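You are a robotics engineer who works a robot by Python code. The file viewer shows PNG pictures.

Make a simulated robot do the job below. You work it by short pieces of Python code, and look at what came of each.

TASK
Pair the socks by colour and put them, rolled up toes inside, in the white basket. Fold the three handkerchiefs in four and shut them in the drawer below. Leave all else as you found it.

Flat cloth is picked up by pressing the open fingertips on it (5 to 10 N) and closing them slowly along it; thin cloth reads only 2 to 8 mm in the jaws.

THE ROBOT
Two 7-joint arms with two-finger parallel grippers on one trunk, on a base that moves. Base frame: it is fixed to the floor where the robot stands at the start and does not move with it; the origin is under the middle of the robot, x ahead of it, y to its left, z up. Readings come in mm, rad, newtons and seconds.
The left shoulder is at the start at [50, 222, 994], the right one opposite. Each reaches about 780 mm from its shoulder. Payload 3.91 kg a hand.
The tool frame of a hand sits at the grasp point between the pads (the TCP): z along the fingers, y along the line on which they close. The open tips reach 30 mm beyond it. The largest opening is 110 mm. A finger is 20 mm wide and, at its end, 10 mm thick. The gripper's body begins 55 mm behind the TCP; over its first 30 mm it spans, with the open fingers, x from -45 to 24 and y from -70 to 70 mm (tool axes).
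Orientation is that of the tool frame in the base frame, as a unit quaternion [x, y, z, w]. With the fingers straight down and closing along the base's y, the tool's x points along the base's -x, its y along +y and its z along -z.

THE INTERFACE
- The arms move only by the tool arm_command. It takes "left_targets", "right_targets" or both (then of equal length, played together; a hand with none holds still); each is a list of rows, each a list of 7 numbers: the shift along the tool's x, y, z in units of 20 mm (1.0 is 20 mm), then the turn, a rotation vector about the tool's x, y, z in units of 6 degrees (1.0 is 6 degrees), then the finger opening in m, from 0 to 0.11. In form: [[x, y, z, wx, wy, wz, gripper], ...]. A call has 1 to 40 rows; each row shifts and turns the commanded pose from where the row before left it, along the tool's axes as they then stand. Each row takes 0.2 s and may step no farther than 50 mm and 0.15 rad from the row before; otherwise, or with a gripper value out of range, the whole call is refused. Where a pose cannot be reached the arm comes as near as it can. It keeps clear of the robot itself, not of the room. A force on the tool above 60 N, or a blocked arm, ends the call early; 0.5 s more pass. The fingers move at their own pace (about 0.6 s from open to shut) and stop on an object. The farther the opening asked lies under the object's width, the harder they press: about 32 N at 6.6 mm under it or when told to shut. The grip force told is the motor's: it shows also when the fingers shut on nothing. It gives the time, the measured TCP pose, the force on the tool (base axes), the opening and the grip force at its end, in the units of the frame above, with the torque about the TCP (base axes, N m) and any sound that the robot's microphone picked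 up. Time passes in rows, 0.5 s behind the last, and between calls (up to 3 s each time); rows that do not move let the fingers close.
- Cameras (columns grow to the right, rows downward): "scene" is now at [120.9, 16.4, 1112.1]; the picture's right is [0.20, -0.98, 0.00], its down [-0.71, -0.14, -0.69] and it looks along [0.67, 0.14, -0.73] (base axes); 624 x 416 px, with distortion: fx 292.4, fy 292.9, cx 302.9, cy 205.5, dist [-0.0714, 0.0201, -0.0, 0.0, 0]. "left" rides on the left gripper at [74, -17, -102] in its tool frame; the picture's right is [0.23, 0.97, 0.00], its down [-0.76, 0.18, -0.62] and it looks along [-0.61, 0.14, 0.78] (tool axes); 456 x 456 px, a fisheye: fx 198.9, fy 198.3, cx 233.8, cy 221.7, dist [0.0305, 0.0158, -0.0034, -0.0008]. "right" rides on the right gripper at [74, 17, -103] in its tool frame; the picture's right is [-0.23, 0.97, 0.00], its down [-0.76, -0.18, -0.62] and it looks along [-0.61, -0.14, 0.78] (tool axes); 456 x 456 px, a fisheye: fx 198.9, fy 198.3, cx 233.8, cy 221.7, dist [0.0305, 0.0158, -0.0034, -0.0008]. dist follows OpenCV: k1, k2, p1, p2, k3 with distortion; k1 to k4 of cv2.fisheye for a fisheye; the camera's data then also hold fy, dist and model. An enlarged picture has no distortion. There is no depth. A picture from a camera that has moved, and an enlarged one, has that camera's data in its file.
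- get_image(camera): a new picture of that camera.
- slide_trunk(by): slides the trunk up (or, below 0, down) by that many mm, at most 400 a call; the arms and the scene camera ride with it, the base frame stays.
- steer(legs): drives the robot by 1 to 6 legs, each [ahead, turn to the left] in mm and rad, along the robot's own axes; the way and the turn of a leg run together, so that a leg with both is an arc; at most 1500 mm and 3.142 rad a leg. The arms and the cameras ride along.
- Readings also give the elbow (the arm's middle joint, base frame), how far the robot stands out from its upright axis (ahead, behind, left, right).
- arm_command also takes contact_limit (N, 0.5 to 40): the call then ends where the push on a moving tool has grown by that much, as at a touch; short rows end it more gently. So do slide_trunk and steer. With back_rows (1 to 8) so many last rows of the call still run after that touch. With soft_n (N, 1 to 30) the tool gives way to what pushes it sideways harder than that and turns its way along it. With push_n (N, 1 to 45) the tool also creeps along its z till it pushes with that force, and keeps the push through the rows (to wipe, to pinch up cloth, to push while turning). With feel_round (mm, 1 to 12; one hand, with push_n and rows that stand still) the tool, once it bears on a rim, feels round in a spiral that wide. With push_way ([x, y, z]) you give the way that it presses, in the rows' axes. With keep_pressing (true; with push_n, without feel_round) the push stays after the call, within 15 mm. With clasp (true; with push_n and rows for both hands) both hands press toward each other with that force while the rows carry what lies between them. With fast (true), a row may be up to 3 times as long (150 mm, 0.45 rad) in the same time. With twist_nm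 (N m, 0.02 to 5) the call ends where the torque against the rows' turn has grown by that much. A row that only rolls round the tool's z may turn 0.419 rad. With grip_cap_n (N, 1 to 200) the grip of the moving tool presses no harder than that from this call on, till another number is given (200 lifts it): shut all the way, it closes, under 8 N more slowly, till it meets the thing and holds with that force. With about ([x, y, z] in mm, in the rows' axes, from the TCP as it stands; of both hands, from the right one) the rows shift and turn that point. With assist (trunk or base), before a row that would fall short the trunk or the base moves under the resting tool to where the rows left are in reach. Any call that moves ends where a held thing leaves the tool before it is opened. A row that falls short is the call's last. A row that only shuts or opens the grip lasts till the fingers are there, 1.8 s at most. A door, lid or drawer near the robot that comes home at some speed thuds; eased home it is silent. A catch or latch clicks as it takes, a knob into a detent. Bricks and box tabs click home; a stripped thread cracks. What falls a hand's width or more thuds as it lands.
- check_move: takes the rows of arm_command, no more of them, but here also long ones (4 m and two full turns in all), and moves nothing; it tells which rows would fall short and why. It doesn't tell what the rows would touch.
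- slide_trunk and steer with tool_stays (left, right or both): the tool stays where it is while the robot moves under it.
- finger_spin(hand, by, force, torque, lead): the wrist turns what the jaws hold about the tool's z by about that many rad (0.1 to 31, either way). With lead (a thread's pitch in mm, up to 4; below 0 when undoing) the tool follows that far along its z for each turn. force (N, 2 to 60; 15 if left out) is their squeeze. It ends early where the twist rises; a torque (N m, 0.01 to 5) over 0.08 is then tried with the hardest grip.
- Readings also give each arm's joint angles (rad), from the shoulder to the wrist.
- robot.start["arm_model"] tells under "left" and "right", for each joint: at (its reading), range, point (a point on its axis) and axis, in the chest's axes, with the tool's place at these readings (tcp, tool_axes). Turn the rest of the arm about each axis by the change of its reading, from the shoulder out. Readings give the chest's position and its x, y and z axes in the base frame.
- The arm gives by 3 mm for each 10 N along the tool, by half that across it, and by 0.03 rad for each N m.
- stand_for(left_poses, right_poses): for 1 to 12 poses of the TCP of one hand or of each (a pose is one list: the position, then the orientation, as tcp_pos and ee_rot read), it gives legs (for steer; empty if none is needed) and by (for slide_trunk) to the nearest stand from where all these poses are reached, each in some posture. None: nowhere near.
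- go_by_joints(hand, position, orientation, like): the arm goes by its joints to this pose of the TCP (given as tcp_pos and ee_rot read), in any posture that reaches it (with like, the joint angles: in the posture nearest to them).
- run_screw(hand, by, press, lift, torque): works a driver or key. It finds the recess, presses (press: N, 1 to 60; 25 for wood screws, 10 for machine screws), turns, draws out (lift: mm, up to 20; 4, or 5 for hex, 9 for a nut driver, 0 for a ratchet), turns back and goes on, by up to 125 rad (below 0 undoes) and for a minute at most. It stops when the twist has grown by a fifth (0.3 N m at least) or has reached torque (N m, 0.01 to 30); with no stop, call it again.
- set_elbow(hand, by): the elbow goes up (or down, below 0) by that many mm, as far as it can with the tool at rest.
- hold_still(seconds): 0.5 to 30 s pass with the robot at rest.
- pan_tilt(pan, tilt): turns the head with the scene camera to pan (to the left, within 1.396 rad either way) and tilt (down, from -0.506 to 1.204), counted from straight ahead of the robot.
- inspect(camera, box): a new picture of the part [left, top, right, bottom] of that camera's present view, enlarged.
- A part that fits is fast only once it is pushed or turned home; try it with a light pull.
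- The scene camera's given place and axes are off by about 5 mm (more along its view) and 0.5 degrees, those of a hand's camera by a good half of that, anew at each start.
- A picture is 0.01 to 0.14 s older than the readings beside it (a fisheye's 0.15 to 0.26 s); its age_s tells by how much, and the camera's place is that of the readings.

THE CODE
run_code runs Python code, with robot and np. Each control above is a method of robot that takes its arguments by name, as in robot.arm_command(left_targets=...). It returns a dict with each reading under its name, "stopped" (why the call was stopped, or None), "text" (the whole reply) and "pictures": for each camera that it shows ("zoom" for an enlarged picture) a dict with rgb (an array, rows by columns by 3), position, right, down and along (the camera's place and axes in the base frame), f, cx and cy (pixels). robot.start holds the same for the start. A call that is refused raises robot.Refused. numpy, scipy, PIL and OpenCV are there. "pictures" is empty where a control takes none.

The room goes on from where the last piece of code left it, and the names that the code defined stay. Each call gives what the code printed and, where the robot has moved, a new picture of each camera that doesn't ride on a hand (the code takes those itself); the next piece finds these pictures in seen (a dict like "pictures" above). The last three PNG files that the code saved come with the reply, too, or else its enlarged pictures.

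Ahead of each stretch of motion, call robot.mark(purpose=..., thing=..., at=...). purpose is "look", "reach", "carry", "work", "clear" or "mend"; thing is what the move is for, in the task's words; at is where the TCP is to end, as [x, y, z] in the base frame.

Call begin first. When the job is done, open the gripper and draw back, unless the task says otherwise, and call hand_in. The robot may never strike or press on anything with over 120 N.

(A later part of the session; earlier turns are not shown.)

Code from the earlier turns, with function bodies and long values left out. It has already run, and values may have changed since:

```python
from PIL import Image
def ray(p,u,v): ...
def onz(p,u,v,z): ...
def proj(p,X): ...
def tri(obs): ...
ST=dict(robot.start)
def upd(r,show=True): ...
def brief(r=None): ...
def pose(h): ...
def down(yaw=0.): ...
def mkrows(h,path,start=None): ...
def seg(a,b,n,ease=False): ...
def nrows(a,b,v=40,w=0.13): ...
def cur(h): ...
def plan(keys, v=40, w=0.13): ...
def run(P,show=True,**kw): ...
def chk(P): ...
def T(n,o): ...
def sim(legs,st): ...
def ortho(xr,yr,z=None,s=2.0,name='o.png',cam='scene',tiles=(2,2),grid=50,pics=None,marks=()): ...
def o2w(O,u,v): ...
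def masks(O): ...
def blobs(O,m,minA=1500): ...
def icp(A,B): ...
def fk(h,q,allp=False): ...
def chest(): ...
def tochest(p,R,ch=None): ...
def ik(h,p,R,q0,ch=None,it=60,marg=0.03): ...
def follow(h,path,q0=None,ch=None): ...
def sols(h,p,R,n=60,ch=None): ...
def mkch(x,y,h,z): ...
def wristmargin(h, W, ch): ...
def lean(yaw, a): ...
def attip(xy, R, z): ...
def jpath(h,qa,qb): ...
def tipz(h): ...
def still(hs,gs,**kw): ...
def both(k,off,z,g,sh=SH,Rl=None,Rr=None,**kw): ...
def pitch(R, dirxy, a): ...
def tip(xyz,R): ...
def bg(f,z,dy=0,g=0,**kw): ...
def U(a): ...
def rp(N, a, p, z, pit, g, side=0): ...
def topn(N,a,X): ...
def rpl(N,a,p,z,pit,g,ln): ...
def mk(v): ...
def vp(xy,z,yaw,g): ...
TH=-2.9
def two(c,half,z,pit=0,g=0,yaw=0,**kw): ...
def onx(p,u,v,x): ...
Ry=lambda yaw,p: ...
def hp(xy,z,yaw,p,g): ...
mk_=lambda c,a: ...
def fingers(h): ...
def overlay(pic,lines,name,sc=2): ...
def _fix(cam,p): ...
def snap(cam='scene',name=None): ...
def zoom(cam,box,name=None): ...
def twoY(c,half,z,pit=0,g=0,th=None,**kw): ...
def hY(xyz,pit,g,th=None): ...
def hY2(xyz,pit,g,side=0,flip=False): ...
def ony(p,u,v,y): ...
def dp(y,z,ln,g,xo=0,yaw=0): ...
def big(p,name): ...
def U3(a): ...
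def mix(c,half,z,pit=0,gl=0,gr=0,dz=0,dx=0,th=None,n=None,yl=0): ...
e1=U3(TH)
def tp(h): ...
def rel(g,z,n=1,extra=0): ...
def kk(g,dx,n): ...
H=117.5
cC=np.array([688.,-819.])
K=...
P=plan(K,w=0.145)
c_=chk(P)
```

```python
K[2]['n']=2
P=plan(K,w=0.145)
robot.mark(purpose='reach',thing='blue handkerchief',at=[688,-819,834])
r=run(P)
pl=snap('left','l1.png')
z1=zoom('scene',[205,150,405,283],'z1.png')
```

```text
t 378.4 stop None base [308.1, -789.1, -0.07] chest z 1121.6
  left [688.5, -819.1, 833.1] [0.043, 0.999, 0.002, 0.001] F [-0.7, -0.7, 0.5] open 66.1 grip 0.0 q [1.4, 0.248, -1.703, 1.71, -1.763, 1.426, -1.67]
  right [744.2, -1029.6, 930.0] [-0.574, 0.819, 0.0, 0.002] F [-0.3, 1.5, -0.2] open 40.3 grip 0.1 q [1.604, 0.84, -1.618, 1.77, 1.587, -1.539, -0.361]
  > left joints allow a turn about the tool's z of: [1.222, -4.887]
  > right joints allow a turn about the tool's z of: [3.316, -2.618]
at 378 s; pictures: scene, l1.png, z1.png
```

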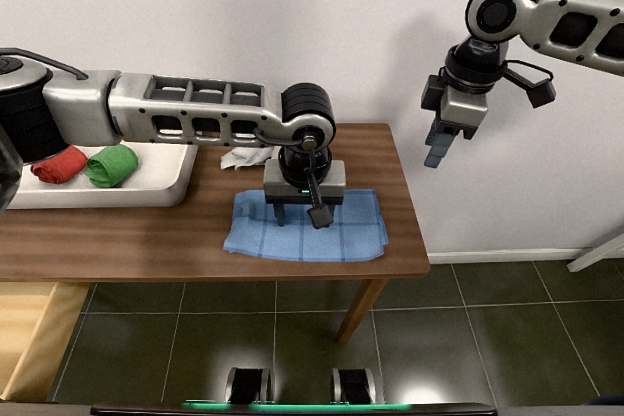

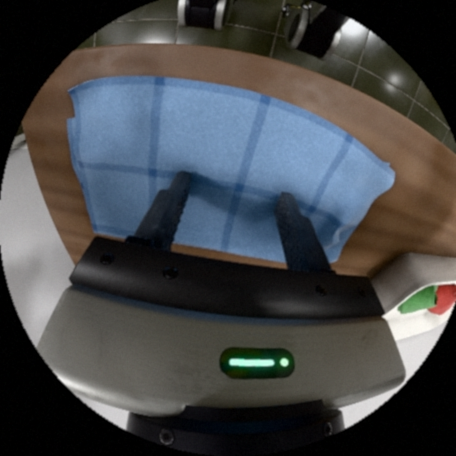

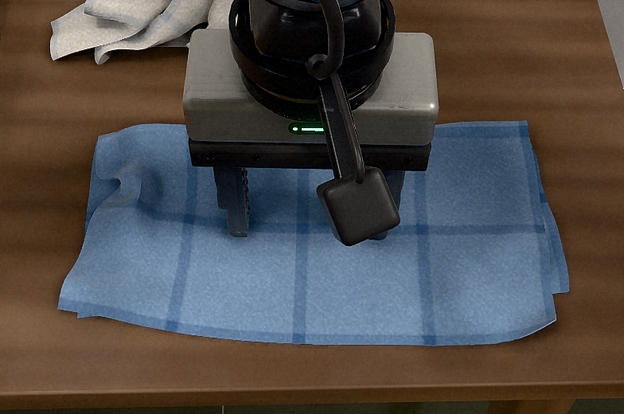

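```python
robot.mark(purpose='work',thing='blue handkerchief',at=[688,-819,832])
r=still(['left'],[66,66,66,60,54,48,42,36,30,24,18,12,6,0],push_n=10)
if 1.5<ST['left_opening']<12:
    P=plan([dict(left=vp(cC,850,-5,0)),dict(left=vp(cC+[-5,10],930,TH,0))],v=35)
    r=run(P)
    pl=snap('left','l1.png'); pr=snap('right','r1.png')
    z1=zoom('scene',[205,130,405,283],'z1.png')
```

```text
t 386.5 stop None base [308.1, -789.1, -0.07] chest z 1121.6
  left [688.5, -820.2, 831.4] [0.043, 0.999, 0.0, 0.004] F [1.1, -1.0, 10.0] open 6.2 grip 3.8 q [1.396, 0.246, -1.705, 1.709, -1.772, 1.419, -1.669]
  right [743.8, -1029.5, 930.3] [-0.574, 0.819, 0.0, 0.002] F [-0.2, 1.6, -0.8] open 40.3 grip 0.0 q [1.604, 0.84, -1.618, 1.77, 1.588, -1.539, -0.361]
  > left joints allow a turn about the tool's z of: [1.222, -4.887]
tipz [np.float64(801.3)]
t 388.0 stop None base [308.1, -789.1, -0.07] chest z 1121.5
  left [683.2, -807.5, 954.8] [0.026, 1.0, 0.0, -0.005] F [-1.0, -0.9, -1.4] open 2.1 grip 31.3 q [1.595, 0.304, -1.522, 1.808, -1.524, 1.62, -1.618]
  right [744.2, -1029.5, 930.1] [-0.574, 0.819, 0.0, 0.002] F [-0.5, 1.0, -0.2] open 40.3 grip 0.1 q [1.604, 0.84, -1.618, 1.77, 1.588, -1.539, -0.361]
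  > left joints allow a turn about the tool's z of: [1.396, -4.538]
at 389 s; pictures: scene, l1.png, r1.png, z1.png
```

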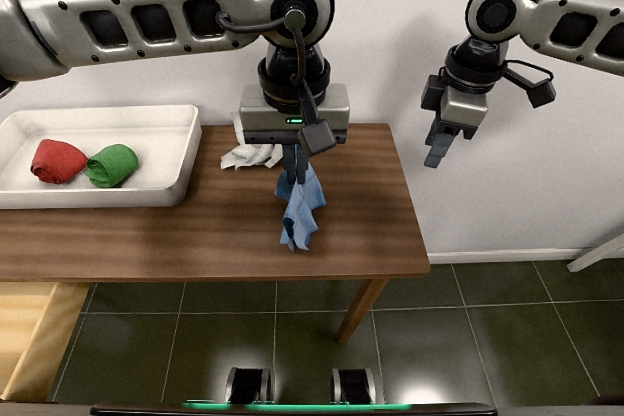

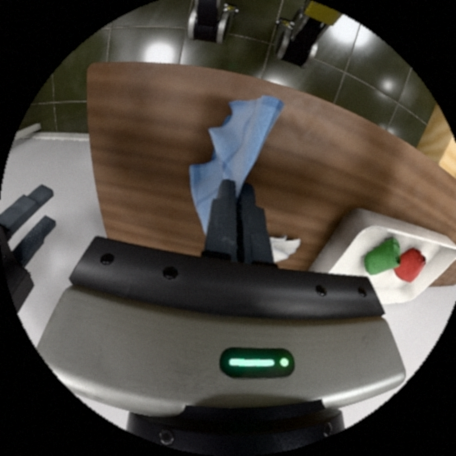

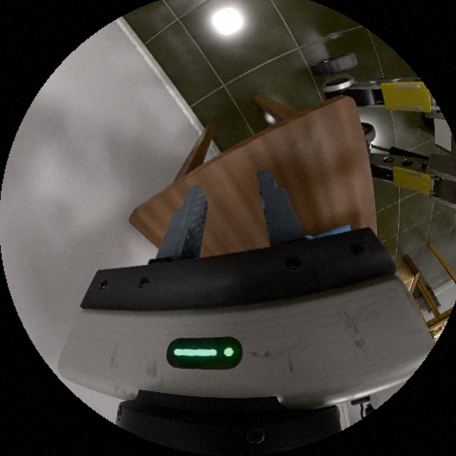

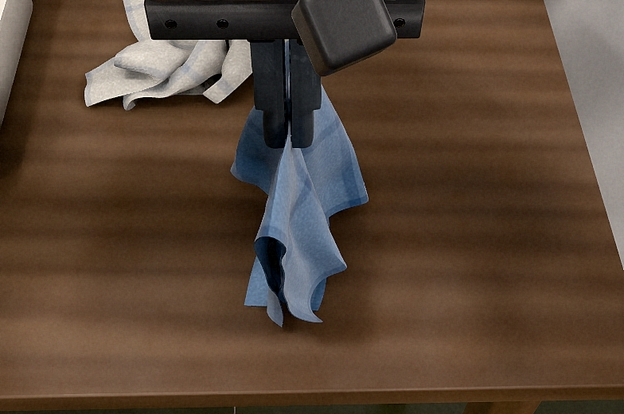

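```python
z1=zoom('scene',[250,160,355,260],'z1.png')
z2=zoom('left',[165,80,315,250],'z2.png')
z3=zoom('right',[280,195,380,270],'z3.png')
```

```text
at 389 s; pictures: z1.png, z2.png, z3.png
```

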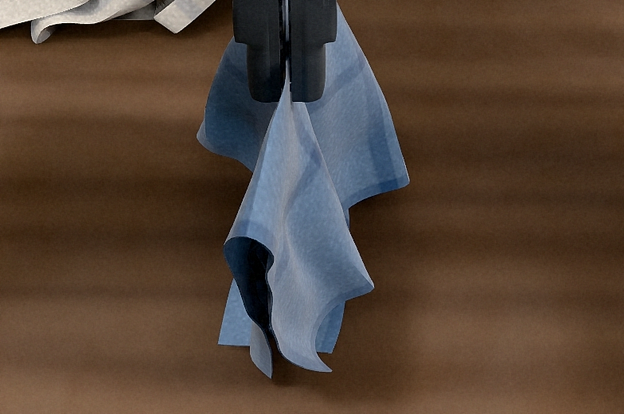

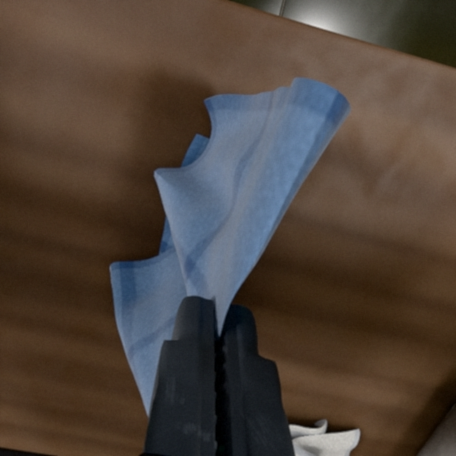

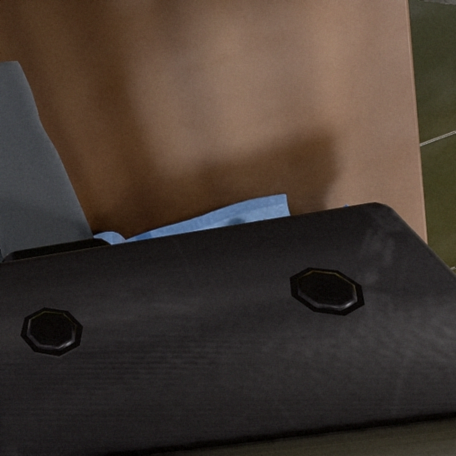

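```python
T('apex',[(z1,243,238),(z2,325,84)])
T('topR corner',[(z1,332,372),(z2,205,100)])
T('kink',[(z1,373,288),(z2,153,171)])
T('lowR corner',[(z1,333,352),(z2,197,134)])
T('fold R end',[(z1,409,183),(z2,109,264)])
T('fold R end + right cam',[(z1,409,183),(z2,109,264),(z3,108,233)])
T('topR + right cam',[(z1,332,372),(z2,205,100),(z3,287,194)])
T('lowR + right cam',[(z1,333,352),(z2,197,134),(z3,287,194)])
T('kink + right cam',[(z1,373,288),(z2,153,171),(z3,287,194)])
print(onz(z1,218,344,802),onz(z1,271,378,802),onz(z1,197,135,830))
```

```text
apex [ 611. -793.  939.] [array([1.4, 0.4]), array([1.5, 1. ])]
topR corner [ 627. -820.  821.] [array([-3. , -0.2]), array([-2.3, -1. ])]
kink [ 660. -839.  824.] [array([-0.7,  0. ]), array([-0.6, -0.2])]
lowR corner [ 643. -821.  807.] [array([-3.3, -0.2]), array([-2.5, -1. ])]
fold R end [ 716. -860.  816.] [array([-0.7,  0.2]), array([-0.6, -0.1])]
fold R end + right cam [ 716. -860.  816.] [array([-0.9, -0.2]), array([-0.5,  0.4]), array([ 0.5, -0.8])]
topR + right cam [ 637. -820.  797.] [array([-5.2,  5.6]), array([-5.1, 16.7]), array([13.8, -6. ])]
lowR + right cam [ 644. -822.  801.] [array([-2.3,  4. ]), array([-3.6, -0.2]), array([-1.3,  3.3])]
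kink + right cam [ 656. -841.  822.] [array([ 5.6, 11.1]), array([ -3.8, -10.6]), array([-15.4,  19.5])]
[ 652.14809972 -777.48990242  802.        ] [ 635.77273932 -797.7941572   802.        ] [ 736.24090612 -772.42186479  830.        ]
at 389 s; pictures: none, as the robot has not moved
```

```python
acc=[]
for i in range(4):
    zz=zoom('scene',[262,205,330,255],'z1.png'); acc.append(zz['rgb'].astype(float))
m=np.mean(acc,0)/255
Image.fromarray((np.clip(m*1.6,0,1)**0.45*255).astype('uint8')).resize((1248,832),Image.LANCZOS).save('z1.png')
z2=zoom('left',[215,85,295,165],'z2.png')
```

```text
at 389 s; pictures: z1.png, z2.png
```

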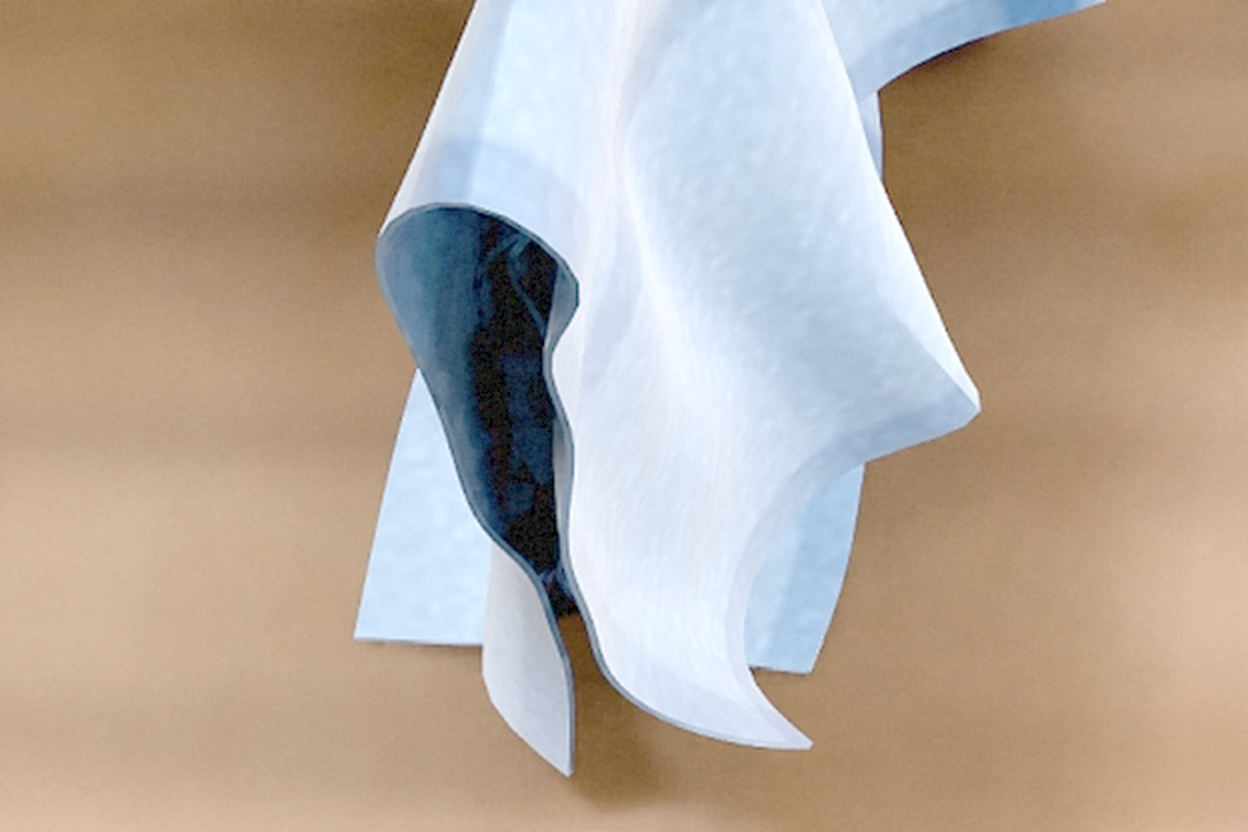

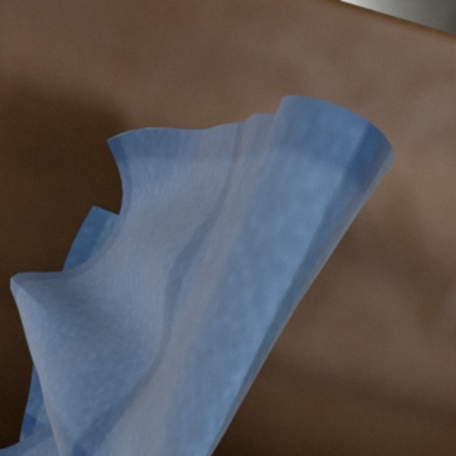

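```python
tl=tp('left')
robot.mark(purpose='carry',thing='blue handkerchief',at=[683,-808,980])
r=run(plan([dict(left=vp(tl[:2],950,TH,0),n=3)]))
z1=zoom('scene',[250,150,355,250],'z1.png')
z2=zoom('left',[165,80,315,250],'z2.png')
z3=zoom('right',[280,195,380,270],'z3.png')
```

```text
t 389.8 stop None base [308.1, -789.1, -0.07] chest z 1121.5
  left [682.9, -807.4, 981.1] [0.023, 1.0, -0.001, 0.0] F [-0.9, -0.8, -1.0] open 2.1 grip 31.6 q [1.641, 0.302, -1.484, 1.806, -1.48, 1.658, -1.606]
  right [744.1, -1029.5, 930.1] [-0.574, 0.819, 0.0, 0.002] F [-0.7, 0.9, 0.1] open 40.3 grip 0.1 q [1.604, 0.84, -1.618, 1.77, 1.588, -1.539, -0.361]
  > left joints allow a turn about the tool's z of: [1.396, -5.236]
at 390 s; pictures: scene, z1.png, z2.png, z3.png
```

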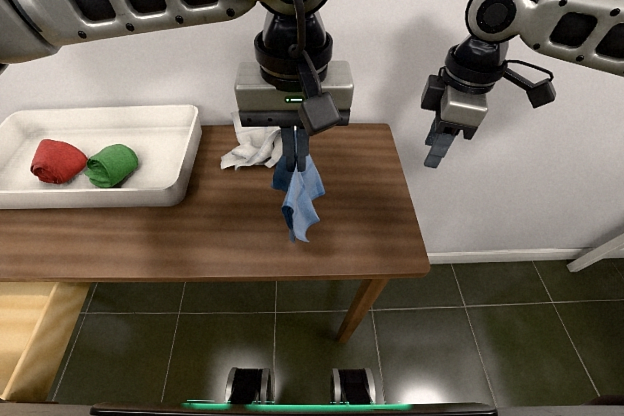

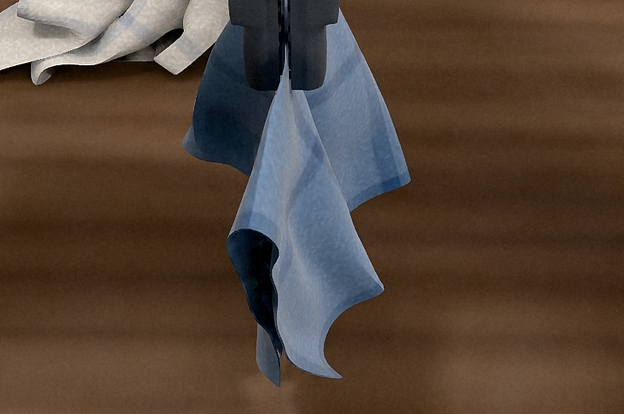

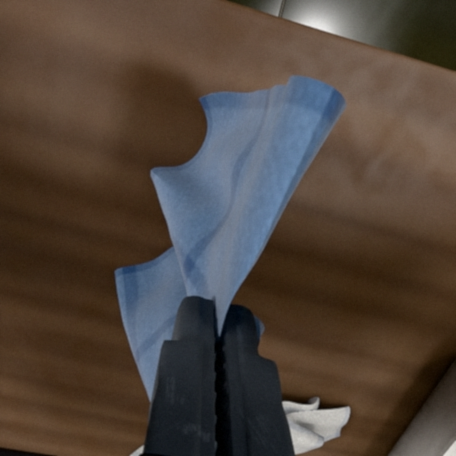

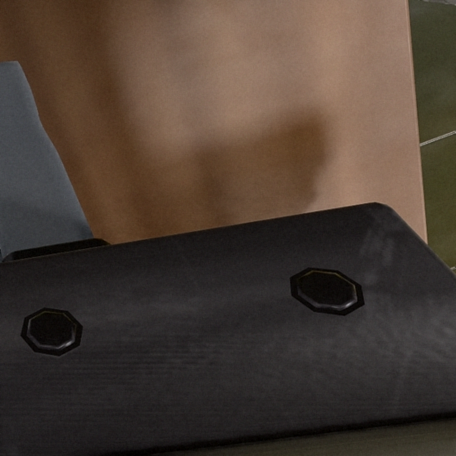

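```python
P=plan([dict(left=vp([660,-745],950,TH+3,0),right=vp([745,-950],890,5,56))],v=25,w=0.14); c_=chk(P)
robot.mark(purpose='carry',thing='blue handkerchief',at=[660,-745,980])
r=run(P)
pr=snap('right','r1.png')
z1=zoom('scene',[200,150,330,270],'z1.png')
```

```text
CHECK 9 every row is in reach
t 392.5 stop None base [308.1, -789.1, -0.07] chest z 1121.9
  left [659.9, -745.5, 979.3] [-0.002, 1.0, 0.0, 0.002] F [-2.5, -0.2, -0.4] open 2.1 grip 32.3 q [1.63, 0.517, -1.468, 2.044, -1.468, 1.665, -1.536]
  right [745.2, -950.0, 920.3] [-0.042, 0.999, 0.001, 0.002] F [0.2, 1.0, -0.2] open 54.3 grip 0.1 q [1.571, 0.63, -1.609, 1.742, 1.564, -1.531, 0.96]
  > left joints allow a turn about the tool's z of: [1.396, -4.538]
  > right joints allow a turn about the tool's z of: [1.92, -3.84]
at 393 s; pictures: scene, r1.png, z1.png
```

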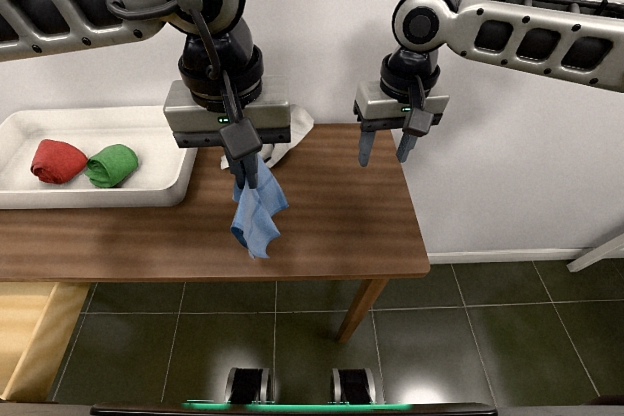

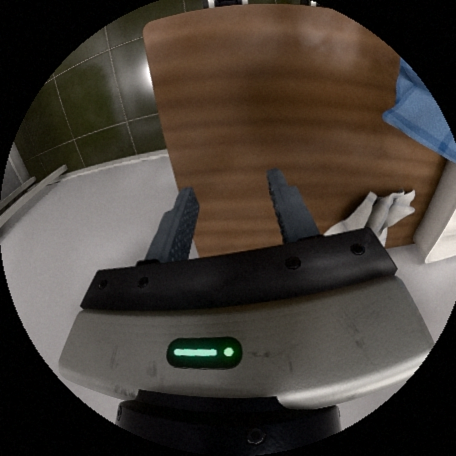

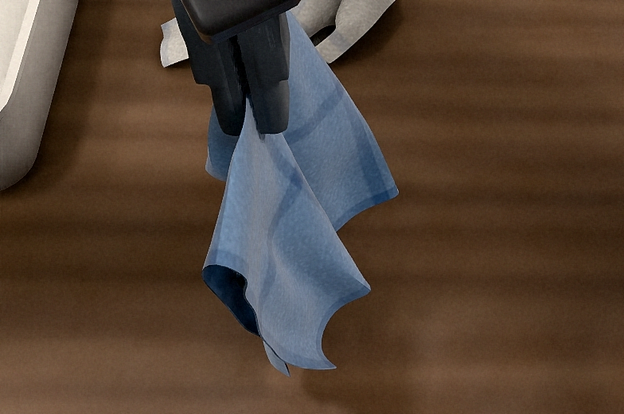

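```python
z3=zoom('right',[345,40,456,180],'z3.png')
```

```text
at 394 s; pictures: z3.png
```

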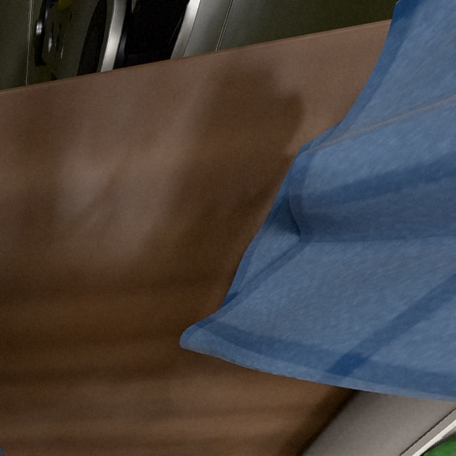

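```python
print(dp(-300,800,-30,0)); print(dp(-300,800,30,0)[1].apply([0,0,1]), fingers('left') if False else '')
def L(*a,n=None):
    d=dict(left=dp(*a))
    if n: d['n']=n
    return d
K=[dict(left=vp([600,-620],948,TH+10,0)),L(-490,915,0,0,12,15),L(-440,845,-8,0,3,8),L(-390,815,-20,0,0,3),L(-330,797,-28,0),L(-262,762,-35,0),L(-215,736,-35,0),L(-184,726,-35,0)]
P=plan(K); c_=chk(P)
```

```text
(array([ 538.2588941 , -285.01920964,  825.98076211]), Rotation.from_matrix(array([[-9.98719357e-01,  4.38147714e-02, -2.52964700e-02],
                            [ 5.05929401e-02,  8.64916335e-01, -4.99359679e-01],
                            [ 1.21430643e-17, -5.00000000e-01, -8.66025404e-01]])), 0)
[ 0.02529647  0.49935968 -0.8660254 ] 
CHECK 21 left hand would fall short: row 6, 7, 8, 15, 16, 17, 18, 19, 20, 21 (row 6: joint 4 at its end (1 is at the shoulder); short by 37.0 mm and 0.017 rad; another posture of the arm reaches the last pose; with assist the robot looks for a place from which the rows are in reach)
at 394 s; pictures: scene
```

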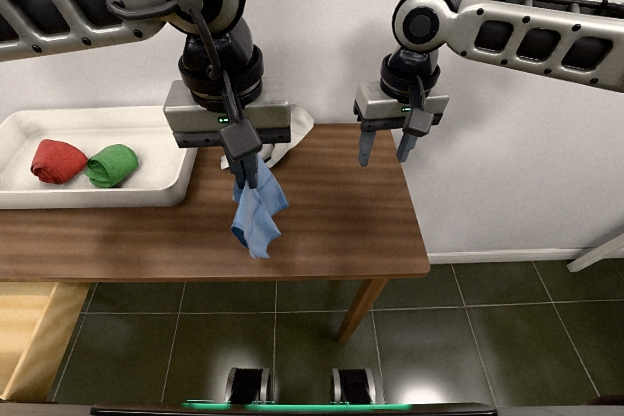

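```python
print([ (j['range']) for j in robot.start['arm_model']['left']['joints']] if 'joints' in robot.start['arm_model']['left'] else robot.start['arm_model']['left'])
def tryK(K):
    P=plan(K); return chk(P)
base=[dict(left=vp([640,-620],948,TH+10,0)),L(-480,935,0,0,50,20)]
tryK(base+[L(-430,850,0,0,5,12),L(-385,815,-10,0,0,10),L(-330,797,-20,0,0,10),L(-262,762,-25,0,0,10),L(-215,736,-25,0,0,10),L(-184,726,-25,0,0,10)])
```

```text
{'at': [1.93766, 0.38293, -1.68232, 1.49924, -1.23447, 1.62368, -2.03383], 'range': [[-1.15192, 2.96706], [-0.40143, 2.56563], [-2.56563, 2.56563], [0.03491, 2.51327], [-2.86234, 2.86234], [-2.00713, 2.00713], [-3.00197, 3.00197]], 'point': [[50.0, 157.8, 0.0], [50.0, 222.2, 0.0], [127.3, 255.6, 29.7], [315.4, 315.0, 99.6], [373.4, 241.5, 111.1], [461.0, 66.7, 121.5], [461.0, 66.7, 66.5]], 'axis': [[0.0, -1.0, 0.0], [-0.3588, 0.0, 0.9334], [-0.8658, -0.3737, -0.3328], [0.3177, 0.1033, -0.9425], [-0.4475, 0.8927, -0.053], [0.894, 0.4481, 0.0003], [-0.0003, 0.0, 1.0]], 'slides': [False, False, False, False, False, False, False], 'tcp': [461.0, 66.7, -68.5], 'tool_axes': [[-1.0, -0.0015, -0.0003], [-0.0015, 1.0, 0.0], [0.0003, 0.0, -1.0]]}
CHECK 20 left hand would fall short: row 15, 16, 17, 18, 19, 20 (row 15: joint 7 at its end (1 is at the shoulder); short by 30.0 mm and 0.087 rad; another posture of the arm reaches the last pose; with assist the robot looks for a place from which the rows are in reach)
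at 394 s; pictures: scene
```

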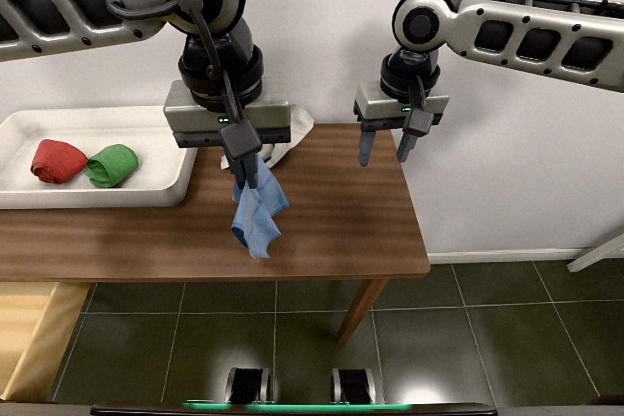

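```python
for y,z,ln,yw in [(-184,726,-35,0),(-184,726,-20,0),(-184,726,-10,5),(-280,726,-25,0),(-280,726,-10,5),(-261,726,35,0)]:
    p,R,_=dp(y,z,ln,0,0,yw); S=sols('left',p,R,n=40)
    S=[np.array(s) for s in S]
    print(y,ln,yw,len(S),[np.round(s,2).tolist() for s in sorted(S,key=lambda s:abs(s[6]))[:2]], 'neg q7 best',max([s[6] for s in S if s[6]<-1.5 and s[5]>0] or [None]))
tryK([dict(left=vp([640,-620],948,TH+10,0)),L(-400,935,10,0,25,25),L(-240,880,22,0,0,22),L(-156,840,35,0,0,11),L(-146,812,35,0,0,5),L(-152,800,35,0,0,2),L(-186,785,35,0),L(-226,750,35,0),L(-254,726,35,0)])
```

```text
Traceback (most recent call last):
  File "code167", line 3, in <module>
    S=[np.array(s) for s in S]
       ~~~~~~~~^^^
ValueError: setting an array element with a sequence. The requested array has an inhomogeneous shape after 1 dimensions. The detected shape was (3,) + inhomogeneous part.
at 394 s; pictures: none, as the robot has not moved
```

```python
print(S[0])
tryK([dict(left=vp([640,-620],948,TH+10,0)),L(-400,935,10,0,25,25),L(-240,880,22,0,0,22),L(-156,840,35,0,0,11),L(-146,812,35,0,0,5),L(-152,800,35,0,0,2),L(-186,785,35,0),L(-226,750,35,0),L(-254,726,35,0)])
```

```text
(0.33, array([ 0.26,  1.26, -0.72,  0.38, -0.99,  1.68,  2.  ]), array([ 432., -294., 1025.]))
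CHECK 24 every row is in reach
at 394 s; pictures: scene
```

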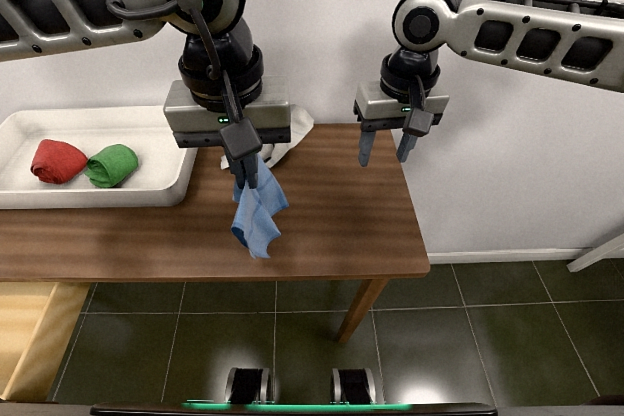

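```python
P=plan([dict(left=vp([640,-620],948,TH+10,0)),L(-400,940,10,0,25,25),L(-240,890,20,0,0,22),L(-140,852,30,0,0,11)],v=35); c_=chk(P)
if 'every row' in c_['text']:
    robot.mark(purpose='carry',thing='blue handkerchief',at=[544,-155,878])
    r=run(P)
    robot.mark(purpose='look',thing='drawer',at=[544,-155,878])
    r=robot.pan_tilt(pan=1.1,tilt=0.8); upd(r)
    pl=snap('left','l1.png')
```

```text
CHECK 19 every row is in reach
t 398.6 stop None base [308.1, -789.1, -0.07] chest z 1124.5
  left [546.3, -154.1, 879.5] [-0.064, 0.964, 0.258, 0.031] F [0.8, -1.7, 0.1] open 2.0 grip 32.5 q [1.473, 2.058, -1.794, 1.909, -2.185, 1.243, -2.906]
  right [745.1, -950.3, 920.0] [-0.045, 0.999, 0.001, 0.002] F [0.2, -0.3, 0.7] open 54.3 grip 0.0 q [1.583, 0.63, -1.634, 1.742, 1.569, -1.51, 0.955]
  > left joints allow a turn about the tool's z of: [0.175, -6.283]
t 400.4 stop None base [308.1, -789.1, -0.07] chest z 1124.4
  left [546.1, -154.6, 879.9] [-0.066, 0.964, 0.257, 0.031] F [0.8, -1.5, 0.0] open 2.0 grip 31.9 q [1.475, 2.059, -1.792, 1.913, -2.185, 1.244, -2.904]
  right [745.1, -950.2, 920.1] [-0.045, 0.999, 0.001, 0.002] F [0.1, 0.1, 0.6] open 54.3 grip 0.1 q [1.583, 0.63, -1.634, 1.742, 1.571, -1.511, 0.955]
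at 400 s; pictures: scene, l1.png
```

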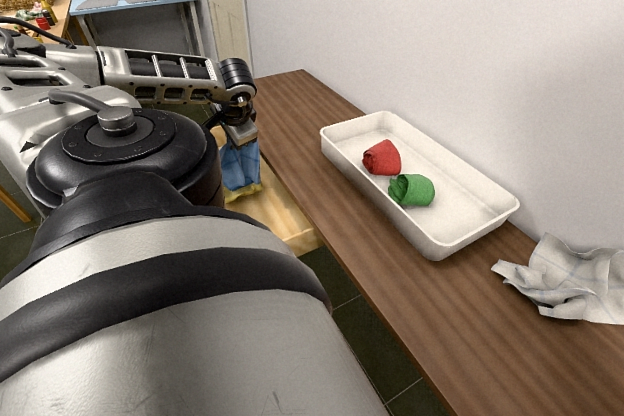

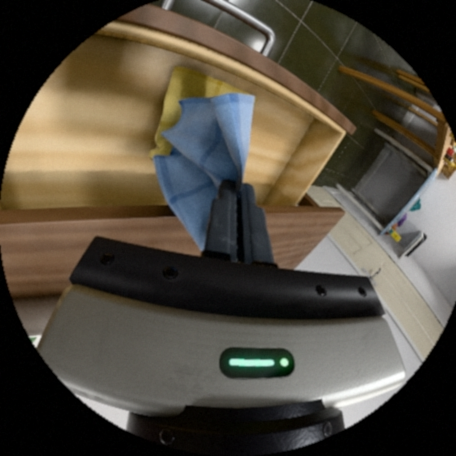

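```python
z1=zoom('scene',[190,125,300,215],'z1.png')
z2=zoom('left',[130,55,290,255],'z2.png')
```

```text
at 400 s; pictures: z1.png, z2.png
```

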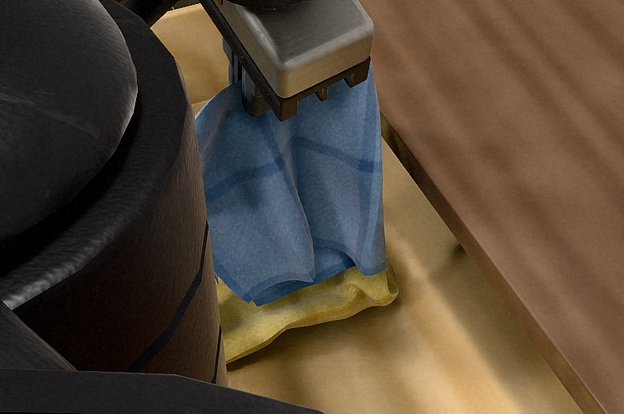

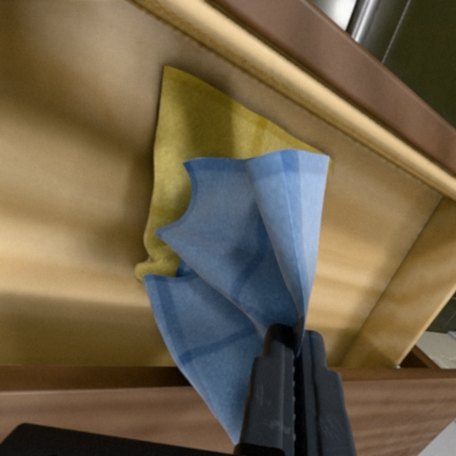

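```python
T('foldR',[(z1,386,272),(z2,145,277)]);T('kink',[(z1,313,282),(z2,156,231)]);T('corner',[(z1,247,302),(z2,184,161)])
T('yellow far corner',[(z1,398,296),(z2,136,272)])
print('yellow near corner',onz(z2,165,66,710),onz(z2,330,160,708), 'tip',tp('left'))
```

```text
foldR [ 589. -172.  732.] [array([-3.8,  3.9]), array([0.6, 5. ])]
kink [ 548. -173.  748.] [array([ 0.7, -0.5]), array([-0. , -0.8])]
corner [ 511. -161.  740.] [array([-0.2,  0. ]), array([-0. ,  0.3])]
yellow far corner [ 594. -173.  713.] [array([-2.5,  2.6]), array([0.4, 3.2])]
yellow near corner [ 478.02711606 -168.31695671  710.        ] [485.22711111 -46.69438284 708.        ] tip [ 546.87480708 -139.62227525  853.91794012]
at 400 s; pictures: none, as the robot has not moved
```

```python
K=[L(-138,834,33,0,0,8),L(-160,813,35,0,0,4),L(-200,789,35,0,0,1),L(-238,752,35,0),L(-259,727,35,0),L(-261,724,35,0,n=1),L(-262,724,35,10,n=1),L(-265,726,35,24,n=2),L(-276,758,31,28),L(-280,815,22,34,3,16)]
P=plan(K,v=30); c_=chk(P)
if 'every row' in c_['text']:
    robot.mark(purpose='carry',thing='blue handkerchief',at=[540,-278,750])
    r=run(P)
    pl=snap('left','l1.png')
    z1=zoom('scene',[200,150,335,260],'z1.png')
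```

```text
CHECK 18 every row is in reach
t 404.7 stop None base [308.1, -789.1, -0.07] chest z 1122.6
  left [541.1, -291.6, 842.2] [-0.111, 0.976, 0.186, 0.033] F [-0.1, -1.5, 0.5] open 34.9 grip 0.0 q [1.333, 1.998, -1.834, 2.267, -2.192, 1.286, -2.405]
  right [745.1, -950.1, 920.0] [-0.045, 0.999, 0.001, 0.002] F [-1.1, 1.0, -0.2] open 54.3 grip 0.0 q [1.587, 0.63, -1.632, 1.742, 1.573, -1.515, 0.955]
  > left joints allow a turn about the tool's z of: [0.698, -6.109]
at 405 s; pictures: scene, l1.png, z1.png
```

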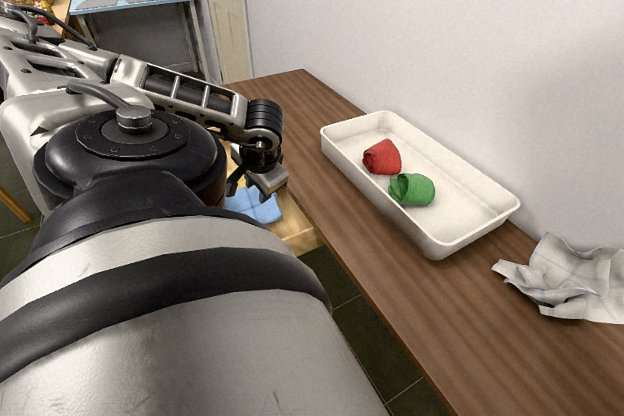

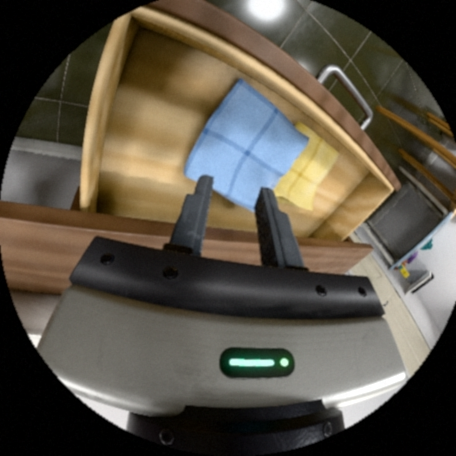

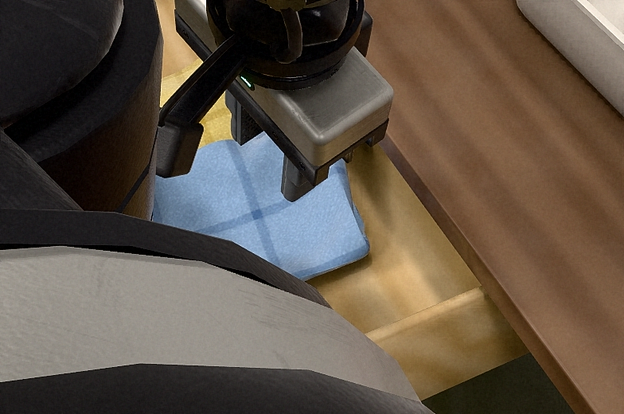

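```python
z2=zoom('left',[165,65,350,230],'z2.png')
o=ortho((440,640),(-400,-20),z=714,s=2.4,name='o.png',pics=[z2],grid=50)
```

```text
at 405 s; pictures: z2.png, o.png
```

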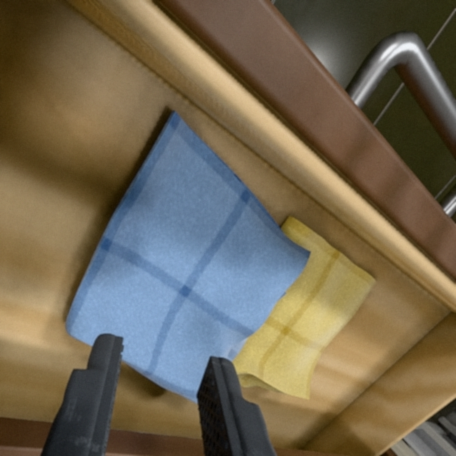

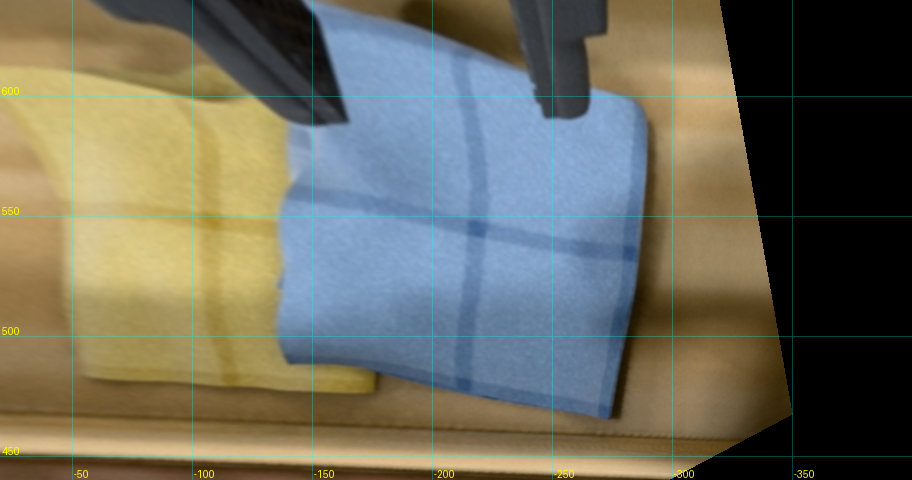

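```python
zA=zoom('scene',[480,220,624,335],'zA.png')
robot.mark(purpose='look',thing='white handkerchief',at=[541,-292,842])
r=robot.pan_tilt(pan=0.0,tilt=0.95); upd(r,False)
z1=zoom('scene',[205,85,330,180],'z1.png')
z3=zoom('right',[315,170,435,265],'z3.png')
```

```text
at 406 s; pictures: scene, zA.png, z1.png, z3.png
```

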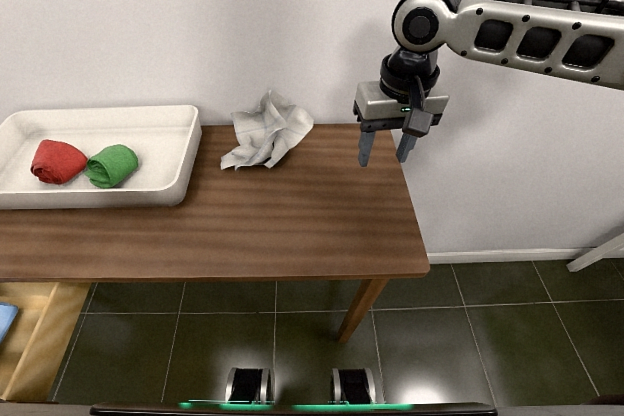

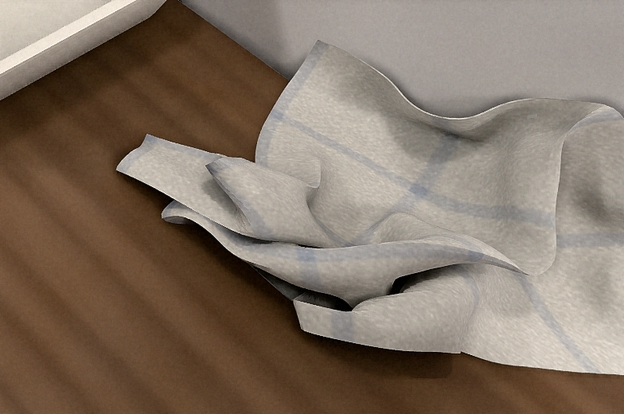

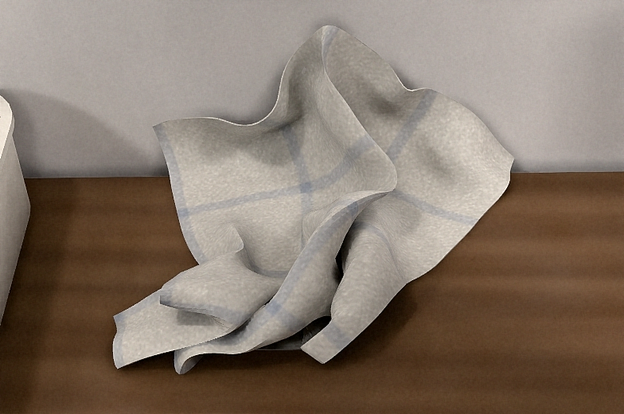

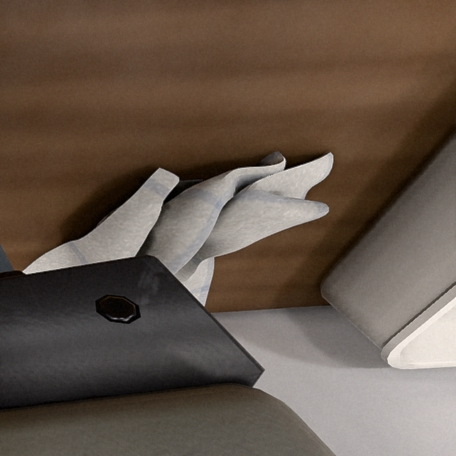

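```python
for nm,uv in dict(W1=(153,126),Lstripe=(181,213),Lpleat=(198,262),X1=(307,188),W4=(513,160),Rs=(472,222),R2=(410,283),Rin=(400,197),top=(330,25),W2=(118,368),W3n=(325,363)).items():
    print(nm,[np.round(onz(z1,*uv,zz)[:2]) for zz in (802,815,830)])
T('W1',[(z1,153,126),(zA,318,40)]);T('Ls',[(z1,181,213),(zA,270,113)]);T('X1',[(z1,307,188),(zA,420,190)])
T('Lpleat',[(z1,198,262),(z3,214,258)]);T('R2',[(z1,410,283),(z3,80,237)]);T('W3n',[(z1,325,363),(z3,160,168),(zA,302,330)]);T('W2',[(z1,118,368),(z3,331,152),(zA,116,170)])
o=ortho((780,1020),(-900,-630),z=802,s=3.2,name='o.png',pics=[z1],grid=20)
```

```text
W1 [array([1003., -669.]), array([ 985., -673.]), array([ 965., -678.])]
Lstripe [array([ 931., -689.]), array([ 915., -692.]), array([ 897., -696.])]
Lpleat [array([ 893., -699.]), array([ 879., -702.]), array([ 863., -706.])]
X1 [array([ 946., -753.]), array([ 930., -755.]), array([ 911., -756.])]
W4 [array([ 961., -862.]), array([ 944., -861.]), array([ 925., -858.])]
Rs [array([ 913., -837.]), array([ 898., -836.]), array([ 881., -835.])]
R2 [array([ 871., -804.]), array([ 858., -804.]), array([ 842., -803.])]
Rin [array([ 935., -801.]), array([ 920., -801.]), array([ 902., -801.])]
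top [array([1091., -766.]), array([1071., -767.]), array([1048., -768.])]
W2 [array([ 825., -666.]), array([ 812., -670.]), array([ 798., -675.])]
W3n [array([ 821., -762.]), array([ 809., -763.]), array([ 795., -764.])]
W1 [1002. -669.  799.] [array([0.8, 5.5]), array([ 3.8, -3.9])]
Ls [ 969. -680.  765.] [array([0.9, 6.5]), array([ 4.5, -4.6])]
X1 [ 975. -751.  775.] [array([0.7, 4.8]), array([ 3.6, -3.6])]
Lpleat [ 892. -700.  806.] [array([-0.5, -3.5]), array([-0.7, -2.5])]
R2 [ 850. -804.  822.] [array([0.4, 1.8]), array([0.5, 1.3])]
W3n [ 816. -760.  804.] [array([-5.3,  6. ]), array([-1.9, -1.5]), array([10.8, -1.9])]
W2 [ 821. -665.  802.] [array([-5. ,  6.5]), array([-1.7, -0.5]), array([ 8.5, -1.7])]
at 406 s; pictures: o.png
```

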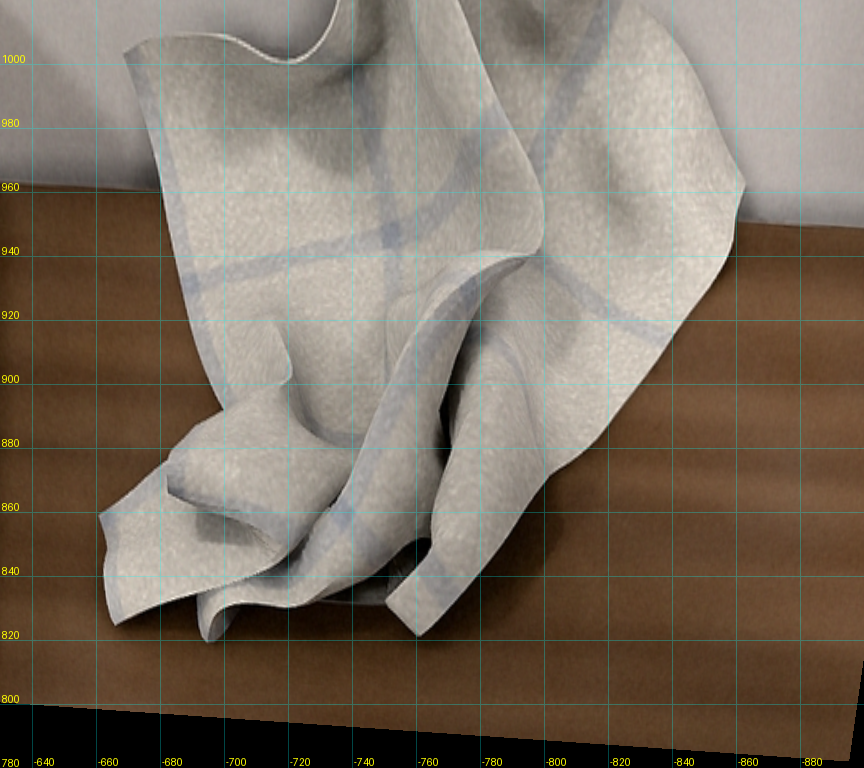

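```python
RLw=pitch(down(8),[1,0],15); RRw=pitch(pitch(down(0),[0,1],25),[1,0],15)
def k2(tl_,Rl,gl,tr_,Rr,gr,n=None):
    d=dict(left=(tip(tl_,Rl),Rl,gl),right=(tip(tr_,Rr),Rr,gr))
    if n: d['n']=n
    return d
Rm=pitch(down(3),[0,1],10); 
K=[dict(left=dp(-330,880,15,25,30,22),right=vp([750,-945],890,5,50)),
   dict(left=vp([700,-540],925,15,10),right=(tip([790,-920,885],Rm),Rm,30)),
   k2([880,-690,885],RLw,0,[885,-850,870],RRw,0),
   k2([921,-701,835],RLw,0,[913,-817,835],RRw,0),
   k2([924,-701,811],RLw,0,[916,-814,814],RRw,0,n=2)]
P=plan(K,v=42); c_=chk(P)
if 'every row' in c_['text']:
    robot.mark(purpose='reach',thing='white handkerchief',at=[916,-701,840])
    r=run(P)
    pl=snap('left','l1.png'); pr=snap('right','r1.png')
```

```text
CHECK 19 every row is in reach
t 410.7 stop None base [308.1, -789.1, -0.07] chest z 1121.2
  left [917.7, -699.6, 839.0] [-0.072, 0.989, -0.005, 0.13] F [-1.8, 0.0, -0.3] open 0.0 grip 24.9 q [1.386, 0.344, -1.588, 1.08, -1.894, 1.251, -2.133]
  right [908.9, -827.8, 838.9] [-0.027, 0.969, 0.213, 0.125] F [-0.9, 2.8, 2.4] open 0.0 grip 15.1 q [1.316, 0.173, -1.492, 0.887, 1.588, -0.99, 0.508]
  > left joints allow a turn about the tool's z of: [0.873, -5.411]
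  > right joints allow a turn about the tool's z of: [2.443, -3.491]
at 411 s; pictures: scene, l1.png, r1.png
```

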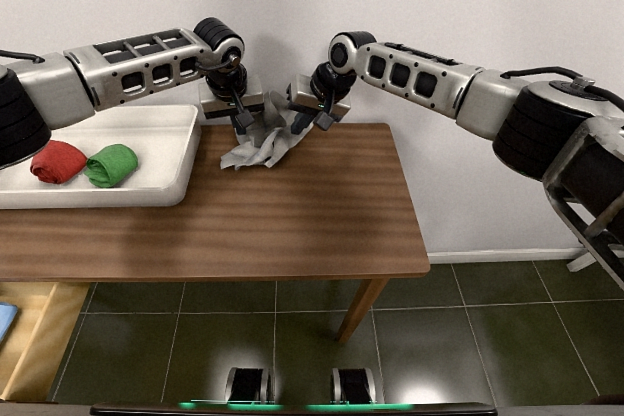

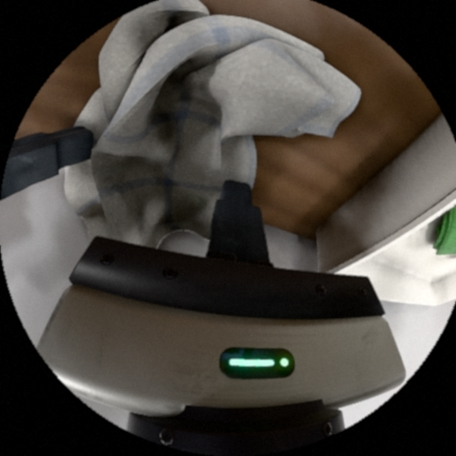

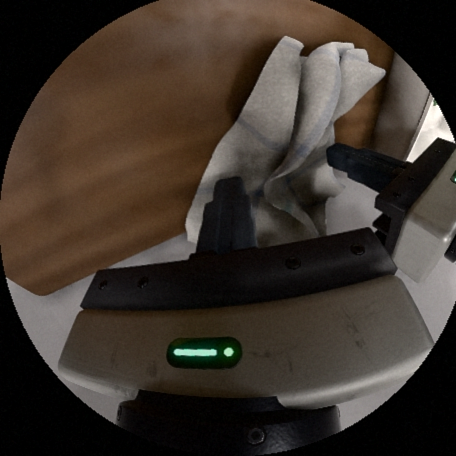

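```python
tl=tp('left'); tr=tp('right'); RL0=pose('left')[1]; RR0=pose('right')[1]
from scipy.spatial.transform import Rotation as Rot
RL1=Rot.from_euler('z',-12,degrees=True)*RL0
K=[k2(tl+[0,0,-4],RL0,0,tr+[0,0,-3],RR0,0,n=2),k2(tl+[0,0,-4],RL0,0,tr+[0,0,-3],RR0,0,n=2),
   k2(tl+[-108,0,-4],RL1,0,tr+[-104,-92,-3],RR0,0,n=8)]
P=plan(K); c_=chk(P)
if 'every row' in c_['text']:
    robot.mark(purpose='work',thing='white handkerchief',at=[808,-700,833])
    r=run(P,push_n=6)
    pl=snap('left','l1.png'); pr=snap('right','r1.png')
    z1=zoom('scene',[195,105,375,225],'z1.png')
```

```text
CHECK 12 every row is in reach
t 413.6 stop None base [308.2, -789.1, -0.07] chest z 1121.4
  left [816.2, -698.1, 832.6] [0.033, 0.989, -0.024, 0.143] F [1.9, -1.4, 15.1] open 0.0 grip 25.1 q [1.36, 0.597, -1.642, 1.663, -2.012, 1.241, -1.988]
  right [815.4, -904.6, 832.7] [-0.029, 0.963, 0.224, 0.143] F [3.7, 6.7, 29.4] open 0.0 grip 15.2 q [1.241, 0.642, -1.517, 1.557, 1.426, -0.897, 0.749]
  > left joints allow a turn about the tool's z of: [1.047, -5.585]
  > right joints allow a turn about the tool's z of: [2.269, -3.665]
at 414 s; pictures: scene, l1.png, r1.png, z1.png
```

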